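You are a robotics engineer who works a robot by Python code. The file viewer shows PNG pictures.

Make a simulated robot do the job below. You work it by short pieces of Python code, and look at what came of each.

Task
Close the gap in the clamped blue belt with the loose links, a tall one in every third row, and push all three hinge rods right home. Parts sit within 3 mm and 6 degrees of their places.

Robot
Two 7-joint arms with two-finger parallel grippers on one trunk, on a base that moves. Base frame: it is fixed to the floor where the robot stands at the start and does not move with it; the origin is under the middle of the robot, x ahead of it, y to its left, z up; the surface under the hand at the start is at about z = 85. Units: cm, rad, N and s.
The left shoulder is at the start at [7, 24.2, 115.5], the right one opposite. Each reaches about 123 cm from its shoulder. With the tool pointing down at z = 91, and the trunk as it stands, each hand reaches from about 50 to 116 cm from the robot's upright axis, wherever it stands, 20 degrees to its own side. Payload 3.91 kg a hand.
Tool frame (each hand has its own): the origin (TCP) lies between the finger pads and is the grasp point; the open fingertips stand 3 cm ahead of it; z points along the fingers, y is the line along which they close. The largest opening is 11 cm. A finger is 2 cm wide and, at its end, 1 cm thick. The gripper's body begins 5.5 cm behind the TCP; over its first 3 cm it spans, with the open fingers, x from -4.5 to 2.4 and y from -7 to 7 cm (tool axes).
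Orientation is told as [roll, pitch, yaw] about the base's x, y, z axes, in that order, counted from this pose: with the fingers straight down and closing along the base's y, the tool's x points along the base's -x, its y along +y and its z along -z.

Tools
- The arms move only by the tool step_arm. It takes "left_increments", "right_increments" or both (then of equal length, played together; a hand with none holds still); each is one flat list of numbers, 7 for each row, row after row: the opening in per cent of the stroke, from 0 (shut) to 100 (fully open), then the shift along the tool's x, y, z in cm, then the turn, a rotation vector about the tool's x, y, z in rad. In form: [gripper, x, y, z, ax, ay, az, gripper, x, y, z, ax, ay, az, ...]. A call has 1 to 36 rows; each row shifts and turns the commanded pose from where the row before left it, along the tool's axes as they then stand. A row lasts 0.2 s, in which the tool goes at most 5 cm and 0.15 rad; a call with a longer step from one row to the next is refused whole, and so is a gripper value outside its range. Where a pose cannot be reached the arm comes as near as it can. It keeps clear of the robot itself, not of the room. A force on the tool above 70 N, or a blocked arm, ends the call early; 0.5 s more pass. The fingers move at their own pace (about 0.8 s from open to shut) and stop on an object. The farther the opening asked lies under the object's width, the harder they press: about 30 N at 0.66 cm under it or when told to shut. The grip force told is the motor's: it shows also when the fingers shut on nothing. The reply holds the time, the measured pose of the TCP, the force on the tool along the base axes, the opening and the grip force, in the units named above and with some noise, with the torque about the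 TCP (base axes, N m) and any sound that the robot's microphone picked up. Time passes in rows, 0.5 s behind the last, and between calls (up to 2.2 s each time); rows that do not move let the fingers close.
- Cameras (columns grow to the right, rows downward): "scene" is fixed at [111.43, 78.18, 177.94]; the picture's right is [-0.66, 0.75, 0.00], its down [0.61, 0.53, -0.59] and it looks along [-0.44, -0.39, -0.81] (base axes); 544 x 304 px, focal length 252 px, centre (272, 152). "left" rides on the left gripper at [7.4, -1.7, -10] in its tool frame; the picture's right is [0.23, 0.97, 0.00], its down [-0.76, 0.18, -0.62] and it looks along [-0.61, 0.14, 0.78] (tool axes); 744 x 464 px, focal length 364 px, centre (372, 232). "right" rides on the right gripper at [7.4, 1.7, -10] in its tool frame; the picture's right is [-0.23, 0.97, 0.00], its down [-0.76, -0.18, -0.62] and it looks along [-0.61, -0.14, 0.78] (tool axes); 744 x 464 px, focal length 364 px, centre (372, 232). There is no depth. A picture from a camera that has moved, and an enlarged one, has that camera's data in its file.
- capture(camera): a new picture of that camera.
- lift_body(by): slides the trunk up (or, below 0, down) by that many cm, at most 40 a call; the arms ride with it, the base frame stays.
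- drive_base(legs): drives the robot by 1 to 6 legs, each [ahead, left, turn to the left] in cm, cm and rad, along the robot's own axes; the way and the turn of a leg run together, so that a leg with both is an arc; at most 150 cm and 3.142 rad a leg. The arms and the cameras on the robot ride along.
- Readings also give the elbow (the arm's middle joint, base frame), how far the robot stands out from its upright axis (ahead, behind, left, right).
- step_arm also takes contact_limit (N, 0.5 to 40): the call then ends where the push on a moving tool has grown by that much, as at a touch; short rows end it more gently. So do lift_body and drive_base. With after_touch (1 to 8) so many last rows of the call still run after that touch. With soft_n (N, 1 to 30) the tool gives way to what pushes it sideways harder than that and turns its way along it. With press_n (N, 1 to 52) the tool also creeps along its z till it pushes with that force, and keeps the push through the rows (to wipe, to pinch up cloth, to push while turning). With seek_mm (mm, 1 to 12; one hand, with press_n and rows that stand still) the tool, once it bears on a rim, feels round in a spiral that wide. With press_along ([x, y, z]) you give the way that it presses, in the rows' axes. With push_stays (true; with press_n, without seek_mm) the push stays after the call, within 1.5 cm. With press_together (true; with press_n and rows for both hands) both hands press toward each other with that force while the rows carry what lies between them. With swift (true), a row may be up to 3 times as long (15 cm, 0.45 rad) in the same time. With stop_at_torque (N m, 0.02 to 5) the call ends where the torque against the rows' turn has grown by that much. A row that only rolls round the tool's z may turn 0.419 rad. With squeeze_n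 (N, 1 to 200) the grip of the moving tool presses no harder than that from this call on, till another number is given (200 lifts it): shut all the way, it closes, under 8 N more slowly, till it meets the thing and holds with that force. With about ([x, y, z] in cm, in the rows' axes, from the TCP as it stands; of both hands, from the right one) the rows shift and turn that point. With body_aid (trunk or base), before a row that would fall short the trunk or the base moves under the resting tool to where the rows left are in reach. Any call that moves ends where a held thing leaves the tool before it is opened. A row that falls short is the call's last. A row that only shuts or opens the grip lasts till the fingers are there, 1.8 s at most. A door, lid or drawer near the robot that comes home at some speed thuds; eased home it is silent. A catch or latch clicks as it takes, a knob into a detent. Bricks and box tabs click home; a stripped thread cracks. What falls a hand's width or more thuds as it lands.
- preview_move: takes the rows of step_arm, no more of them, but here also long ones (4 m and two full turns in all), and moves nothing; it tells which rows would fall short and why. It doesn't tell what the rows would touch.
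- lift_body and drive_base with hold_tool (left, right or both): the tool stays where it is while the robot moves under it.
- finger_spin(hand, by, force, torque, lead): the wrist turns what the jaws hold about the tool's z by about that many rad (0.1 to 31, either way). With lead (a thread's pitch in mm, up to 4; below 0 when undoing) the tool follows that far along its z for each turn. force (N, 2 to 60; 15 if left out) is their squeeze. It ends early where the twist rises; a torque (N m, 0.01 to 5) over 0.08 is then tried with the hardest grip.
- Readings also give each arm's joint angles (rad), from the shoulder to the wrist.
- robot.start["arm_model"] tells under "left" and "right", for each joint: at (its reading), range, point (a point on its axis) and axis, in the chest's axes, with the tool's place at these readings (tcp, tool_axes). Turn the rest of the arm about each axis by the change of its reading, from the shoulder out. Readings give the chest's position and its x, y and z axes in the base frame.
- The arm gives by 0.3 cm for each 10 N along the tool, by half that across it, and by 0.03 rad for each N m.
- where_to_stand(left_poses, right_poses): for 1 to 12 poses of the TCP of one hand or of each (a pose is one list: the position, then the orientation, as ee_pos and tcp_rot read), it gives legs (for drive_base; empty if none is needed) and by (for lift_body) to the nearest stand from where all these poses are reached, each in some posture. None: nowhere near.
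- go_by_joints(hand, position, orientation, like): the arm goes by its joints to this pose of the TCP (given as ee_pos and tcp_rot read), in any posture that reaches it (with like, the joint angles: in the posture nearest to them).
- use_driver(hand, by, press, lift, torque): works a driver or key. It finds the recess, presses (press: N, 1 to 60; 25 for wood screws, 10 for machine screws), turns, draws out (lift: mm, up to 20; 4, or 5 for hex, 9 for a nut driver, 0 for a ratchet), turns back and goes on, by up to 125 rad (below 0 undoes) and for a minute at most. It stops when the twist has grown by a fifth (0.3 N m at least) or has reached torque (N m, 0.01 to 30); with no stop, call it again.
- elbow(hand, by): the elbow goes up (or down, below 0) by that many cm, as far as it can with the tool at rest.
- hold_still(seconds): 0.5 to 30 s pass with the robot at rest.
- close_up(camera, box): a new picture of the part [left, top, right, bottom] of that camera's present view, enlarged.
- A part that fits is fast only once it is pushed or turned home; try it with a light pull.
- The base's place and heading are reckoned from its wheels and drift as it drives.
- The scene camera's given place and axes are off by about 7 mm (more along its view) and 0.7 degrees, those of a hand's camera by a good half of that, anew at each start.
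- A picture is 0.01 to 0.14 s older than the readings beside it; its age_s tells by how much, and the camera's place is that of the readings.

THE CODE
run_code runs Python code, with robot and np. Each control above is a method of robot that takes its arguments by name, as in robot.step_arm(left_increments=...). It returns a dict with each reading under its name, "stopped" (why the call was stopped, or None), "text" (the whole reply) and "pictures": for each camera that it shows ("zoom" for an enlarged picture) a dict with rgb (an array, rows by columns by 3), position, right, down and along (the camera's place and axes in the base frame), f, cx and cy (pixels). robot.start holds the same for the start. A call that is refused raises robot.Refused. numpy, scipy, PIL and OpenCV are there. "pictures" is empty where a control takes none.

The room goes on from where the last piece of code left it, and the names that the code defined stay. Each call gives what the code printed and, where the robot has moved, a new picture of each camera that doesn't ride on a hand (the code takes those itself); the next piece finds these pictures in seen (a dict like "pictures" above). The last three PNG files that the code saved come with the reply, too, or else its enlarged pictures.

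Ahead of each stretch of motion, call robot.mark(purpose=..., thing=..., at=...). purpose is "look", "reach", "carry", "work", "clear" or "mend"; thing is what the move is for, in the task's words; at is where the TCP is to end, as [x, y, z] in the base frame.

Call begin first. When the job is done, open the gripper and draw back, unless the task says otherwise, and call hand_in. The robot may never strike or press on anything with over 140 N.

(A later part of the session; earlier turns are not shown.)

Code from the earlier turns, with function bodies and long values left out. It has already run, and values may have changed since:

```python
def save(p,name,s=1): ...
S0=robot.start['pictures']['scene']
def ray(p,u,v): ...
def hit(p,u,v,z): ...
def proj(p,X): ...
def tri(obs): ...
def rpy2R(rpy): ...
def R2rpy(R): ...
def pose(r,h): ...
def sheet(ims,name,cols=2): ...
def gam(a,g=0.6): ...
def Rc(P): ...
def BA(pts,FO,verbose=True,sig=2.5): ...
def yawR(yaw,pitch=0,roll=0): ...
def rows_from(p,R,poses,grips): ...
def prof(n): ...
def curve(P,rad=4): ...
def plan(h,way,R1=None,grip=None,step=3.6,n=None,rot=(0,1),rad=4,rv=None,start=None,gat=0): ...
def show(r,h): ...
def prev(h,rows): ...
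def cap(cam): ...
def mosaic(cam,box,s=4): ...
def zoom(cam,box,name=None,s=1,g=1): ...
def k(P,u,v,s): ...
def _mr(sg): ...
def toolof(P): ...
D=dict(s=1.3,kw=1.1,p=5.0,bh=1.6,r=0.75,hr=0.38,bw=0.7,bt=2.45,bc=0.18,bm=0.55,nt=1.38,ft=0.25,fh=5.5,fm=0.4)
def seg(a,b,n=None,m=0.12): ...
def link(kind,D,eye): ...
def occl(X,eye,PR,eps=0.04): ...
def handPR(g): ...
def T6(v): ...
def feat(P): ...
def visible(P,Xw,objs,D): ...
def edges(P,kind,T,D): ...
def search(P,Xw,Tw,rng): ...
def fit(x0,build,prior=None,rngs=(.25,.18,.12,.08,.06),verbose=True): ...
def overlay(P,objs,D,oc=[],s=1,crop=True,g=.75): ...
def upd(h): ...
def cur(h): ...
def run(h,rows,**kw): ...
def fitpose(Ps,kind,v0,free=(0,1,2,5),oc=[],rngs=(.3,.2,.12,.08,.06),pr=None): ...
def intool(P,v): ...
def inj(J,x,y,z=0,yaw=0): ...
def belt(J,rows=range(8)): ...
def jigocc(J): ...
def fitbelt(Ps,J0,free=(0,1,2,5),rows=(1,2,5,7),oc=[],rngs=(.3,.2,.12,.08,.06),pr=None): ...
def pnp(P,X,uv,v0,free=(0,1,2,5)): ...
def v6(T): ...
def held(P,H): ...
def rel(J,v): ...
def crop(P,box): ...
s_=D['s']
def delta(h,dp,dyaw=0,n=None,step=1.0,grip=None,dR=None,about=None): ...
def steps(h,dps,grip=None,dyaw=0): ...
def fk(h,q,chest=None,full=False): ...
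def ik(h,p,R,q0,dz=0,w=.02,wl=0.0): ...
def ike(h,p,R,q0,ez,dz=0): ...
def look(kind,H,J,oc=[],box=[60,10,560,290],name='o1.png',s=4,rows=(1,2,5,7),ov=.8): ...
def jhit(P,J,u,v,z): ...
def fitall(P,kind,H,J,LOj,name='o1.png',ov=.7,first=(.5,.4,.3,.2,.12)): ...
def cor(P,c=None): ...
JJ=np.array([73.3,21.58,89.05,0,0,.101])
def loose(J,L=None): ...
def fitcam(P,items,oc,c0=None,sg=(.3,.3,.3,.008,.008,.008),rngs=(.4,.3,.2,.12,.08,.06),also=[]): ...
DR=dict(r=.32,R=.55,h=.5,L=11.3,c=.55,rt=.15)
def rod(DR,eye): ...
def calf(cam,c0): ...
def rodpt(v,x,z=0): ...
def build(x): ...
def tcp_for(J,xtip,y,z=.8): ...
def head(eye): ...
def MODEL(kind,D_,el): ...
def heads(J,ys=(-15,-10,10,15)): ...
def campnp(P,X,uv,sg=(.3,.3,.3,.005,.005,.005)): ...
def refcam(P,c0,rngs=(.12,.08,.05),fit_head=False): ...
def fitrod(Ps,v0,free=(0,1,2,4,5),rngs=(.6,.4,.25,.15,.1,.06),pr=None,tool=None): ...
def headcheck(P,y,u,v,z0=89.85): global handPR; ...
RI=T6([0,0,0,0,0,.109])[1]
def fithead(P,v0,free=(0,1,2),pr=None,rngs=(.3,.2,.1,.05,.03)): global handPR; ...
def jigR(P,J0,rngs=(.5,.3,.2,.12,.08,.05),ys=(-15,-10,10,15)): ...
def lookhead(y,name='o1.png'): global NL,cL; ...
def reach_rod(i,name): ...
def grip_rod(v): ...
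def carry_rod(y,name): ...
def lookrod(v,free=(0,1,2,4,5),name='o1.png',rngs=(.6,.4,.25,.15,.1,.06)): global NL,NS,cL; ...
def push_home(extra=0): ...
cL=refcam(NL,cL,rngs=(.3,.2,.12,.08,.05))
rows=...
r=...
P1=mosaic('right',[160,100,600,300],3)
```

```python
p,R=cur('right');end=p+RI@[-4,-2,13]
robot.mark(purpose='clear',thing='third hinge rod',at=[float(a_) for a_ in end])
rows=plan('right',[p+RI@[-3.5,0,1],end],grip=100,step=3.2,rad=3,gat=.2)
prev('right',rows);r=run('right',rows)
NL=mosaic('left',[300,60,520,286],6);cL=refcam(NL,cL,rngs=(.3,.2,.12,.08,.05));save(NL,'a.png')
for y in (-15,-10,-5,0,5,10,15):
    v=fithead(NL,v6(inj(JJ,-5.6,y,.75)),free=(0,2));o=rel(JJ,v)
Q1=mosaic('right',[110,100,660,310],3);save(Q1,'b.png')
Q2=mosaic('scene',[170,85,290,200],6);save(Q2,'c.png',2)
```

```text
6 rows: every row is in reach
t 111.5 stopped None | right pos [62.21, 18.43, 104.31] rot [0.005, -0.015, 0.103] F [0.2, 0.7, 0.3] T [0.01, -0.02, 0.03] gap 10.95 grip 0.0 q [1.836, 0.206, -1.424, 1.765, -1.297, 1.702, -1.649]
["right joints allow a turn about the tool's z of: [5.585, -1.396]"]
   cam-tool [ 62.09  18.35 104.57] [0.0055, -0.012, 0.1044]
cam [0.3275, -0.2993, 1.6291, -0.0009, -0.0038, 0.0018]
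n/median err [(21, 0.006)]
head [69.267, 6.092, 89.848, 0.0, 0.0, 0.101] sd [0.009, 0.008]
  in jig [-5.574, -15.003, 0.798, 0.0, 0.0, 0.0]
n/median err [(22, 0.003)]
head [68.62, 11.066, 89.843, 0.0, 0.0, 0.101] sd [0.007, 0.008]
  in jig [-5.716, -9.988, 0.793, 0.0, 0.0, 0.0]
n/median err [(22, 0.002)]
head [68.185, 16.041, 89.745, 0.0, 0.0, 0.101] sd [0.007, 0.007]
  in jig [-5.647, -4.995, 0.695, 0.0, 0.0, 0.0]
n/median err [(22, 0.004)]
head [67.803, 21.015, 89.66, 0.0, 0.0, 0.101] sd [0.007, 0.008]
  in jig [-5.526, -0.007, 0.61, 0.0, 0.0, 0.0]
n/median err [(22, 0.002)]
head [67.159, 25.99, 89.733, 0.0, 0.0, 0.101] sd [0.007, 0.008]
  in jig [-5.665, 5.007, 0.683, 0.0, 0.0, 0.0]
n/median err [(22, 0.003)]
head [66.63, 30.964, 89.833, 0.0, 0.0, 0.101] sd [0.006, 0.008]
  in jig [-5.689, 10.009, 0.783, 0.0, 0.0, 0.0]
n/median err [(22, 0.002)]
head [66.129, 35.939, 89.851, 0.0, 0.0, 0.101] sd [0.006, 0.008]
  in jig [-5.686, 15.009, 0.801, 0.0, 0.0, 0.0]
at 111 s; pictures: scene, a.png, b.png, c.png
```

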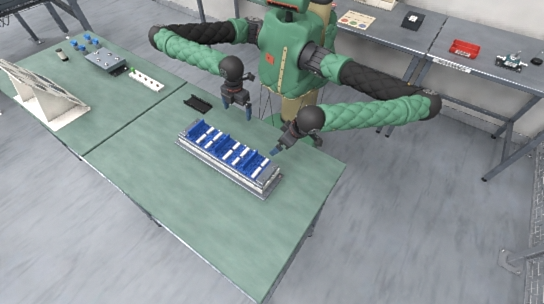

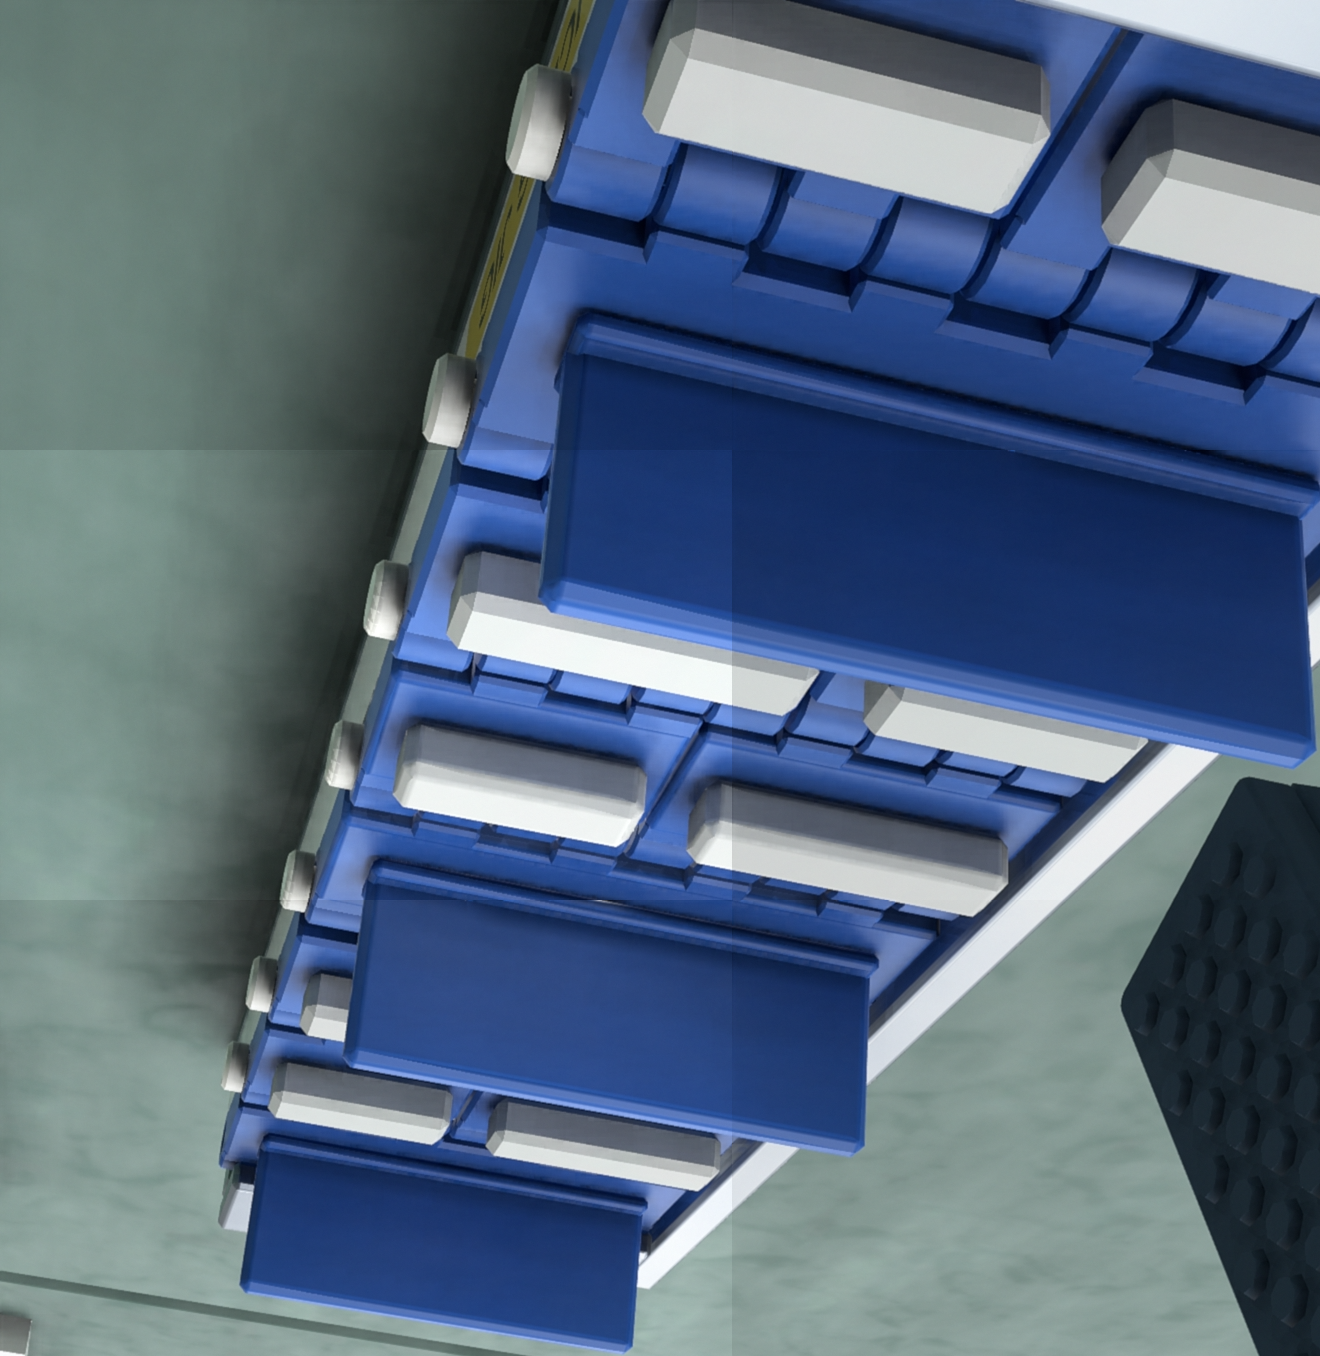

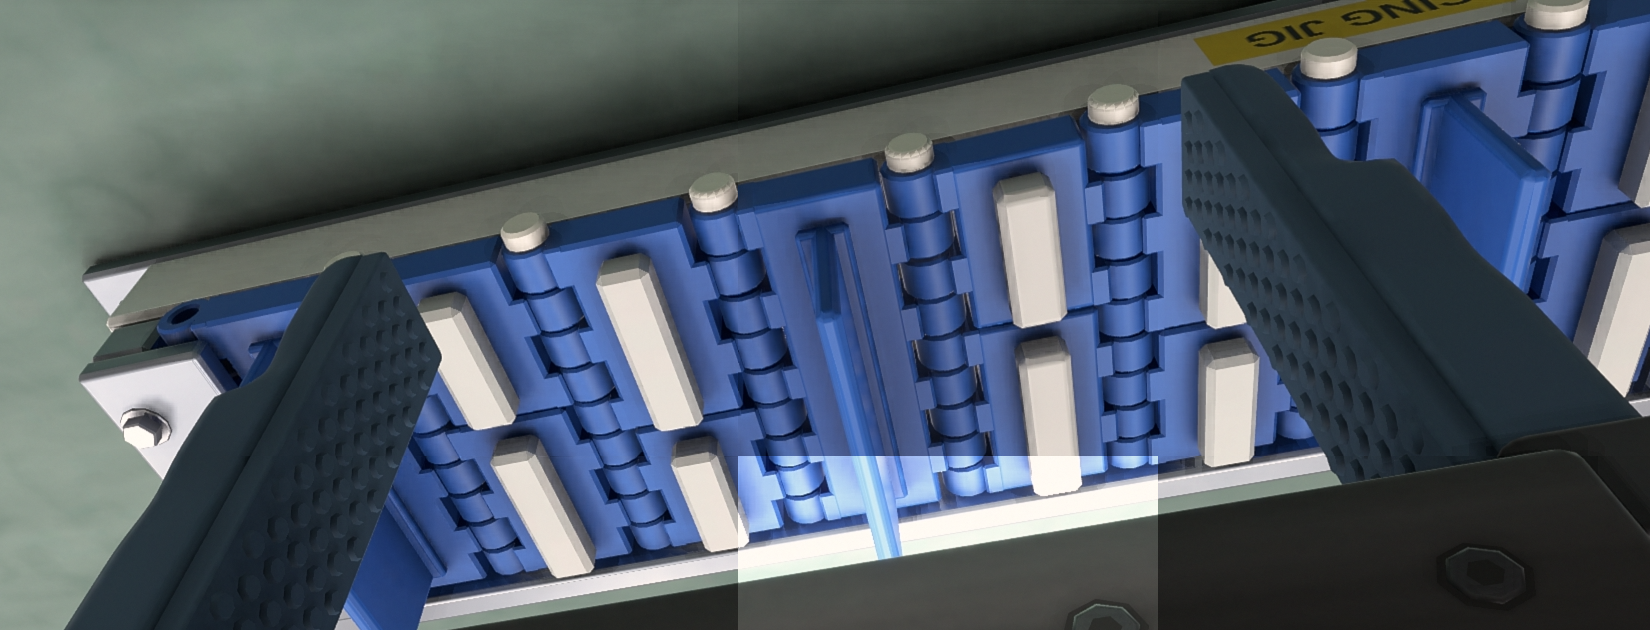

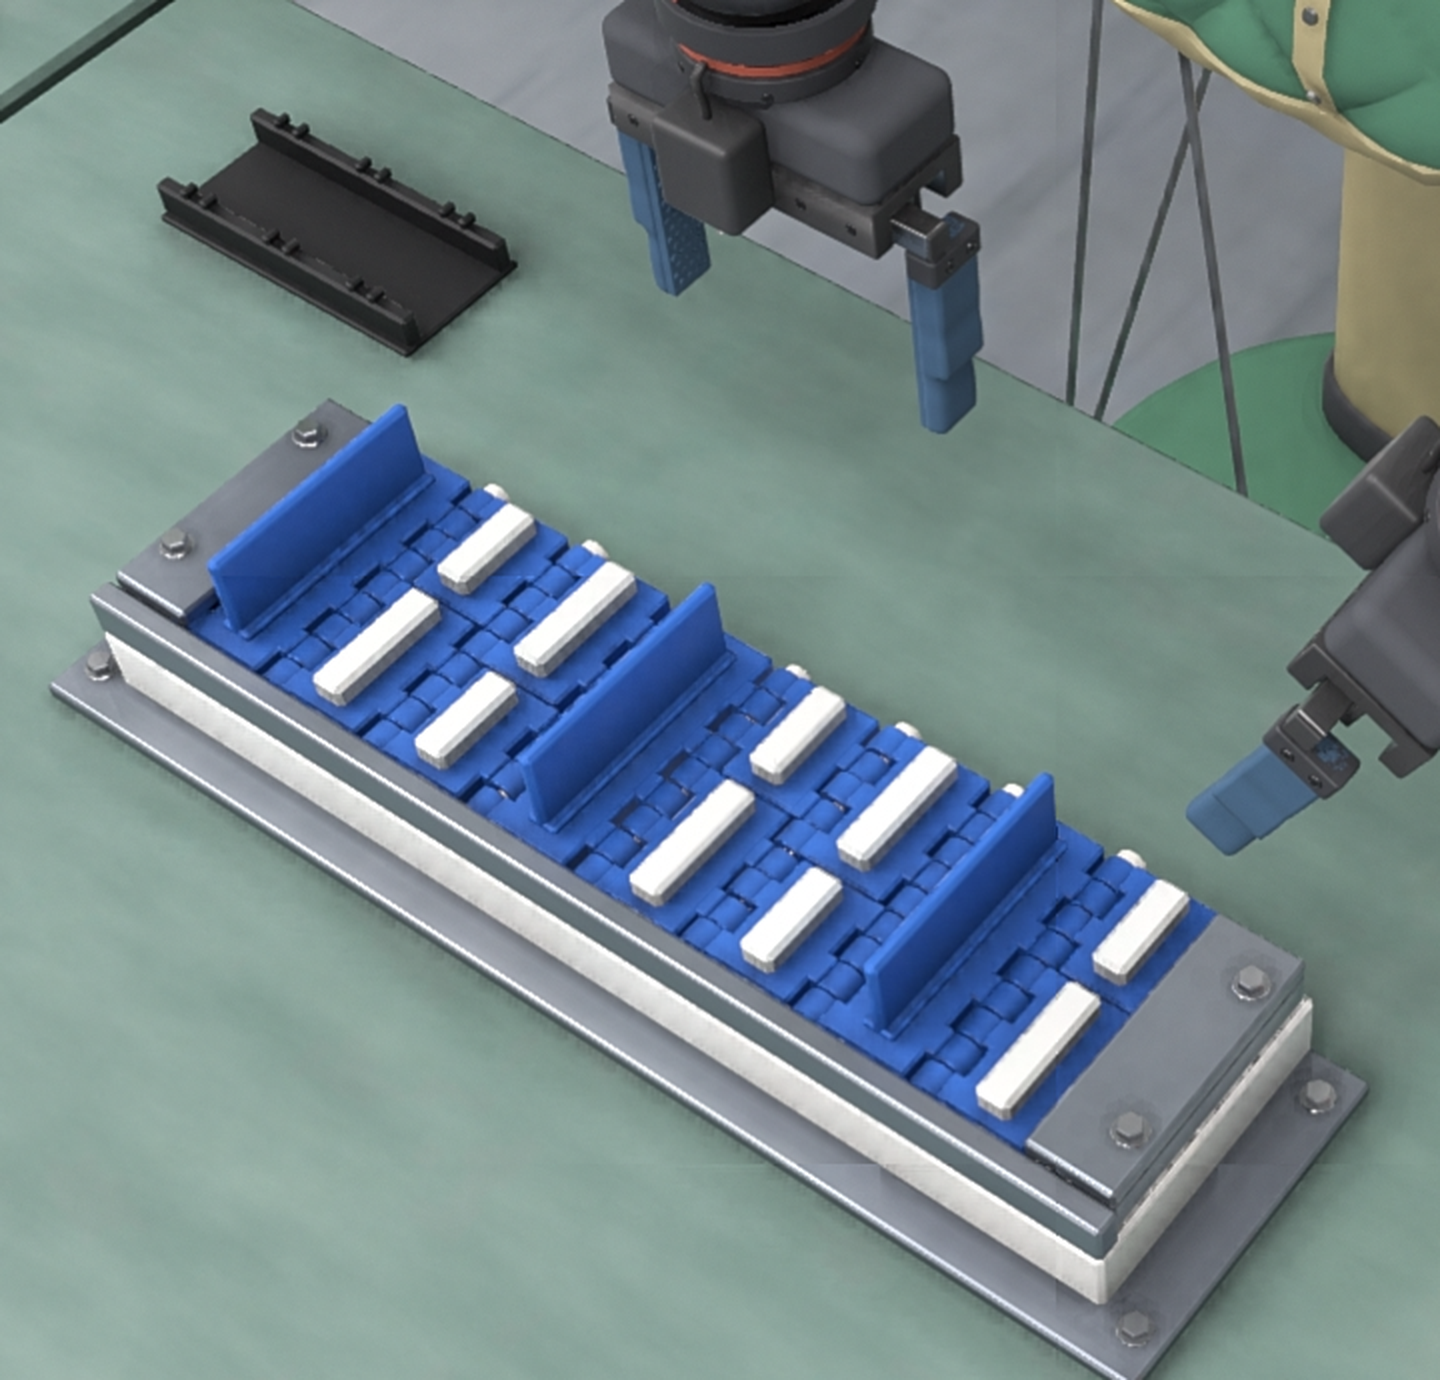

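```python
Q3=mosaic('right',[230,95,600,295],6)
cR=campnp(Q3,[[-5.93,y,.79] for y in (-10,10)],np.array([((110+524/3-230)*6,(100+232/3-95)*6),((110+1329/3-230)*6,(100+58/3-95)*6)]),sg=(.4,.4,.4,.004,.004,.004))
Q3['c']=cR;cR=refcam(Q3,cR,rngs=(.25,.2,.12,.08,.05))
hp=handPR;handPR=lambda g:hp(g)[:1]
ob=[]
for y in (-10,-5,0,5,10):
    v=fitpose([NL,Q3],'head',v6(inj(JJ,-5.62,y,.72)),free=(0,1,2),rngs=(.2,.12,.08,.05,.03));rel(JJ,v);ob.append(('head',T6(v)))
handPR=hp
L2=[]
for i,(k_,T) in enumerate(loose(JJ,[('Lshort',-3.1,2.5,0),('Llong',2.65,2.5,0),('Ltall',.05,-2.5,0)])):
    v=fitpose([Q3],k_,v6(T),free=(0,1,2,5),oc=belt(JJ)+[b for j,b in enumerate(loose(JJ)) if j!=i]+ob,rngs=(.15,.1,.06));rel(JJ,v);L2.append((k_,T6(v)))
sheet([overlay(Q3,ob+L2+belt(JJ,(2,5)),D,belt(JJ,(1,6)),s=.9,crop=False)],'o1.png',1)
```

```text
[0.3076, 0.1423, 0.2171, -0.0024, 0.0025, 0.0051] [ 0.1  0.  -0.1 -0.   0.1  0.1  1.6 -0.1 -0.  -0.1]
cam [0.3798, -0.0694, 0.1364, -0.0089, -0.0002, 0.0052]
n/median err [(22, 0.011), (22, 0.011)]
head [68.61, 11.061, 89.831, 0.0, 0.0, 0.101] sd [0.007, 0.008, 0.01]
  in jig [-5.727, -9.993, 0.781, 0.0, 0.0, 0.0]
n/median err [(22, 0.009), (22, 0.01)]
head [68.168, 16.087, 89.764, 0.0, 0.0, 0.101] sd [0.007, 0.006, 0.009]
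  in jig [-5.66, -4.948, 0.714, 0.0, 0.0, 0.0]
n/median err [(22, 0.012), (22, 0.007)]
head [67.777, 21.088, 89.696, 0.0, 0.0, 0.101] sd [0.007, 0.005, 0.008]
  in jig [-5.544, 0.067, 0.646, 0.0, 0.0, 0.0]
n/median err [(22, 0.008), (21, 0.007)]
head [67.142, 26.028, 89.754, 0.0, 0.0, 0.101] sd [0.007, 0.005, 0.007]
  in jig [-5.678, 5.046, 0.704, 0.0, 0.0, 0.0]
n/median err [(22, 0.003), (12, 0.006)]
head [66.634, 30.95, 89.82, 0.0, 0.0, 0.101] sd [0.006, 0.005, 0.007]
  in jig [-5.688, 9.994, 0.77, 0.0, 0.0, 0.0]
n/median err [(105, 0.008)]
Lshort [70.225, 23.905, 88.585, 0.0, 0.0, 0.115] sd [0.024, 0.007, 0.037, 0.002]
  in jig [-2.824, 2.623, -0.465, 0.0, 0.0, 0.014]
n/median err [(121, 0.008)]
Llong [75.898, 24.485, 88.666, 0.0, 0.0, 0.105] sd [0.031, 0.008, 0.034, 0.001]
  in jig [2.878, 2.628, -0.384, 0.0, 0.0, 0.004]
n/median err [(264, 0.012)]
Ltall [73.774, 19.16, 88.758, 0.0, 0.0, 0.096] sd [0.015, 0.003, 0.018, 0.001]
  in jig [0.228, -2.455, -0.292, 0.0, 0.0, -0.005]
at 111 s; pictures: o1.png
```

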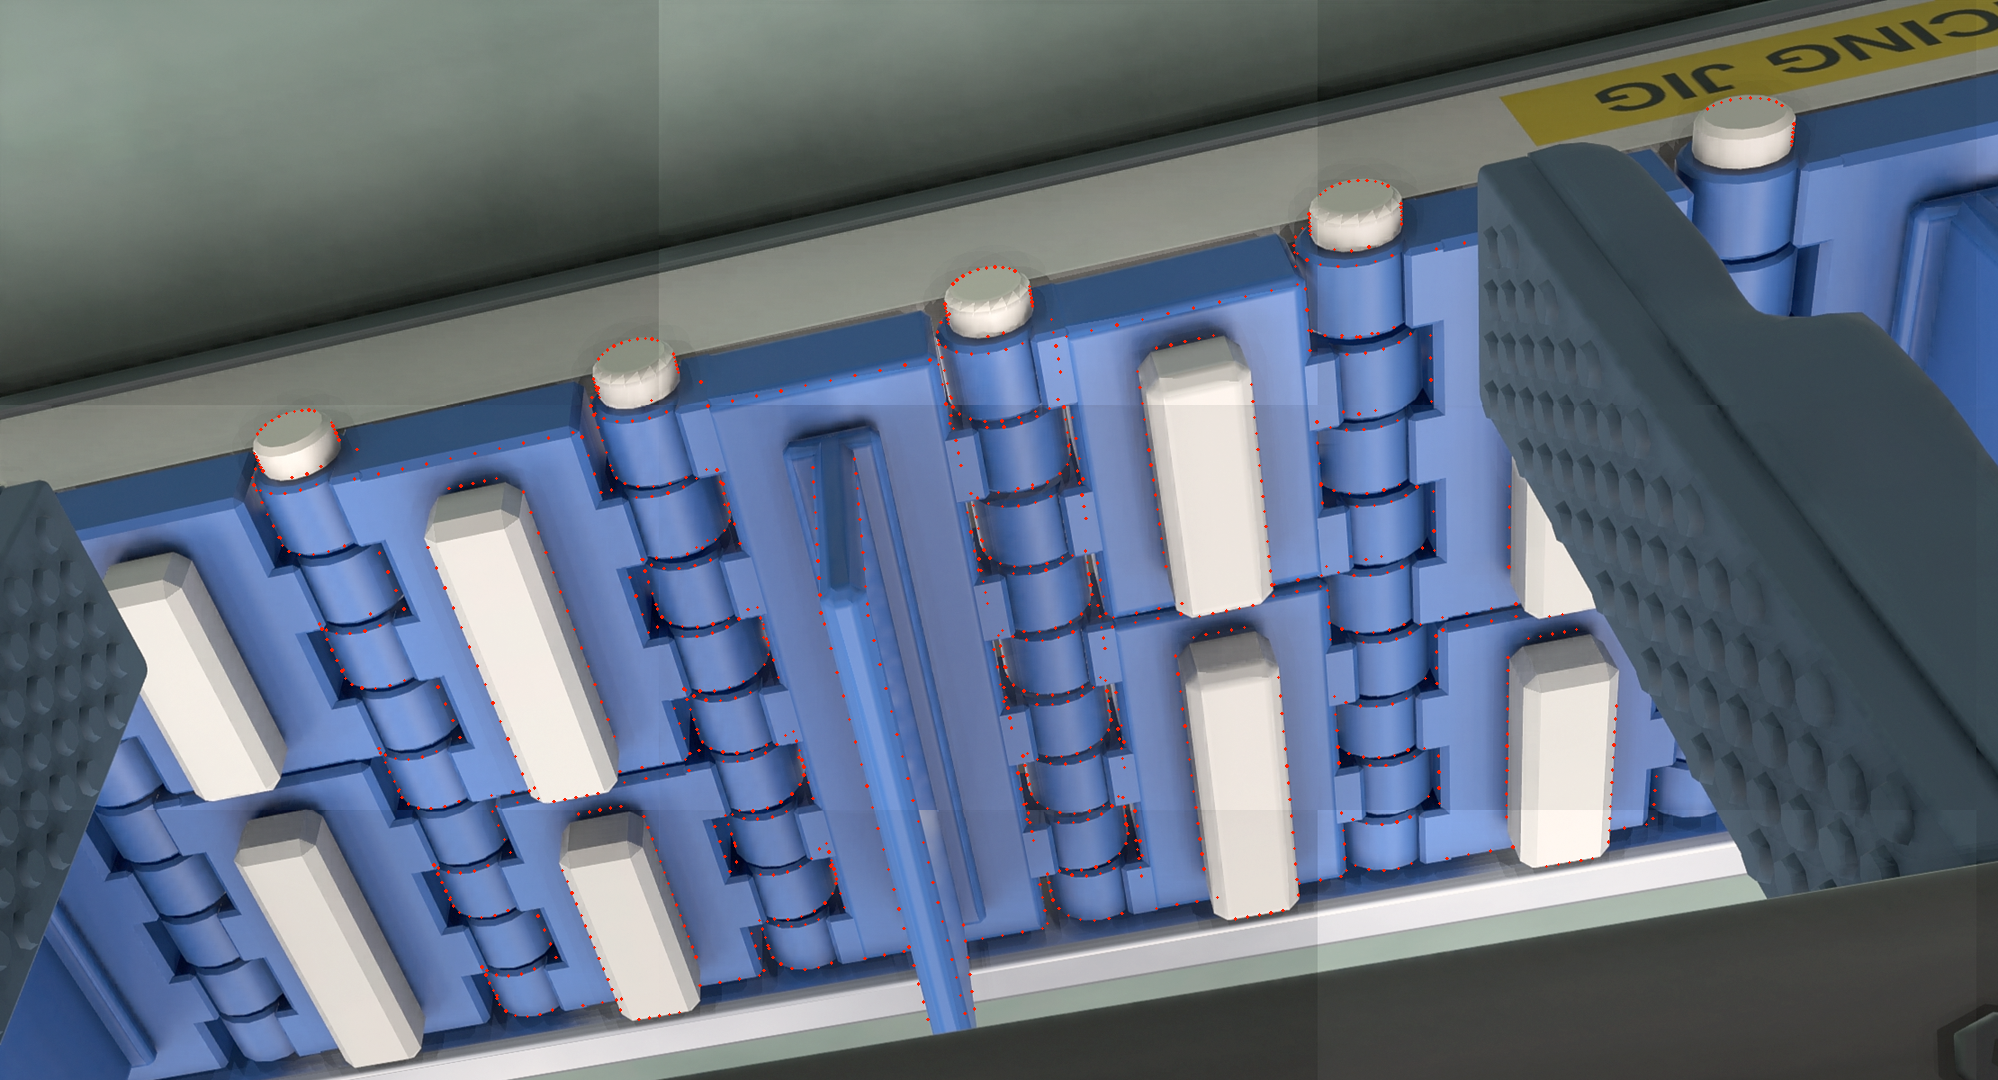

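```python
nom={'Lshort':(-2.5*s_,2.5),'Llong':(2*s_,2.5),'Ltall':(0,-2.5)}
L0_=[('Lshort',-3.07,2.52,0),('Llong',2.66,2.52,0),('Ltall',.07,-2.48,0)]
for i,(k_,T) in enumerate(loose(JJ,L0_)):
    v0=v6(T);v0[2]-=.08
    v=fitpose([Q3,NL],k_,v0,free=(0,1,2,5),oc=belt(JJ)+[b for j,b in enumerate(loose(JJ,L0_)) if j!=i]+ob,rngs=(.12,.08,.05));o=rel(JJ,v)
    d=o[:3]-np.r_[nom[k_],0];print('   off by mm',(10*d).round(1),round(10*np.linalg.norm(d),1),'deg',round(np.degrees(o[5]),2))
S9=cap('scene');sheet([S0['rgb'],S9['rgb']],'o1.png',2)
```

```text
n/median err [(130, 0.013), (106, 0.011)]
Lshort [69.989, 23.83, 88.927, 0.0, 0.0, 0.116] sd [0.004, 0.003, 0.005, 0.001]
  in jig [-3.067, 2.573, -0.123, 0.0, 0.0, 0.015]
   off by mm [ 1.3  0.7 -1.2] 1.9 deg 0.83
n/median err [(137, 0.017), (105, 0.012)]
Llong [75.615, 24.419, 88.945, 0.0, 0.0, 0.103] sd [0.005, 0.003, 0.004, 0.001]
  in jig [2.589, 2.591, -0.105, 0.0, 0.0, 0.002]
   off by mm [ 0.3  0.9 -1.1] 1.4 deg 0.14
n/median err [(262, 0.013), (131, 0.016)]
Ltall [73.656, 19.163, 88.894, 0.0, 0.0, 0.095] sd [0.004, 0.002, 0.004, 0.001]
  in jig [0.11, -2.441, -0.156, 0.0, 0.0, -0.006]
   off by mm [ 1.1  0.6 -1.6] 2.0 deg -0.33
at 111 s; pictures: o1.png
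```

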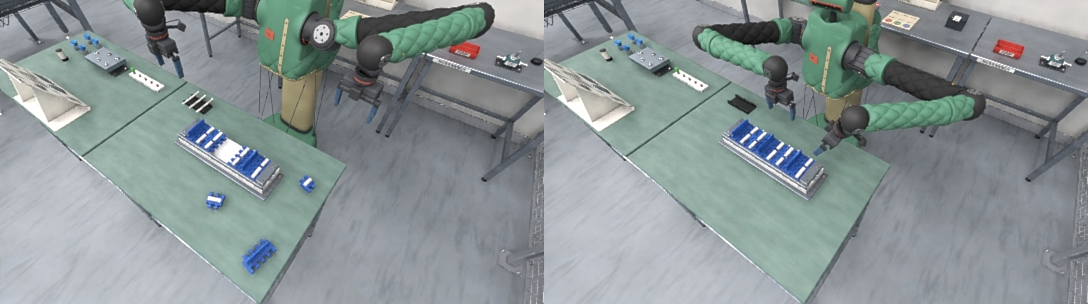

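Request:
hand_in()

```text
Handed in.
```

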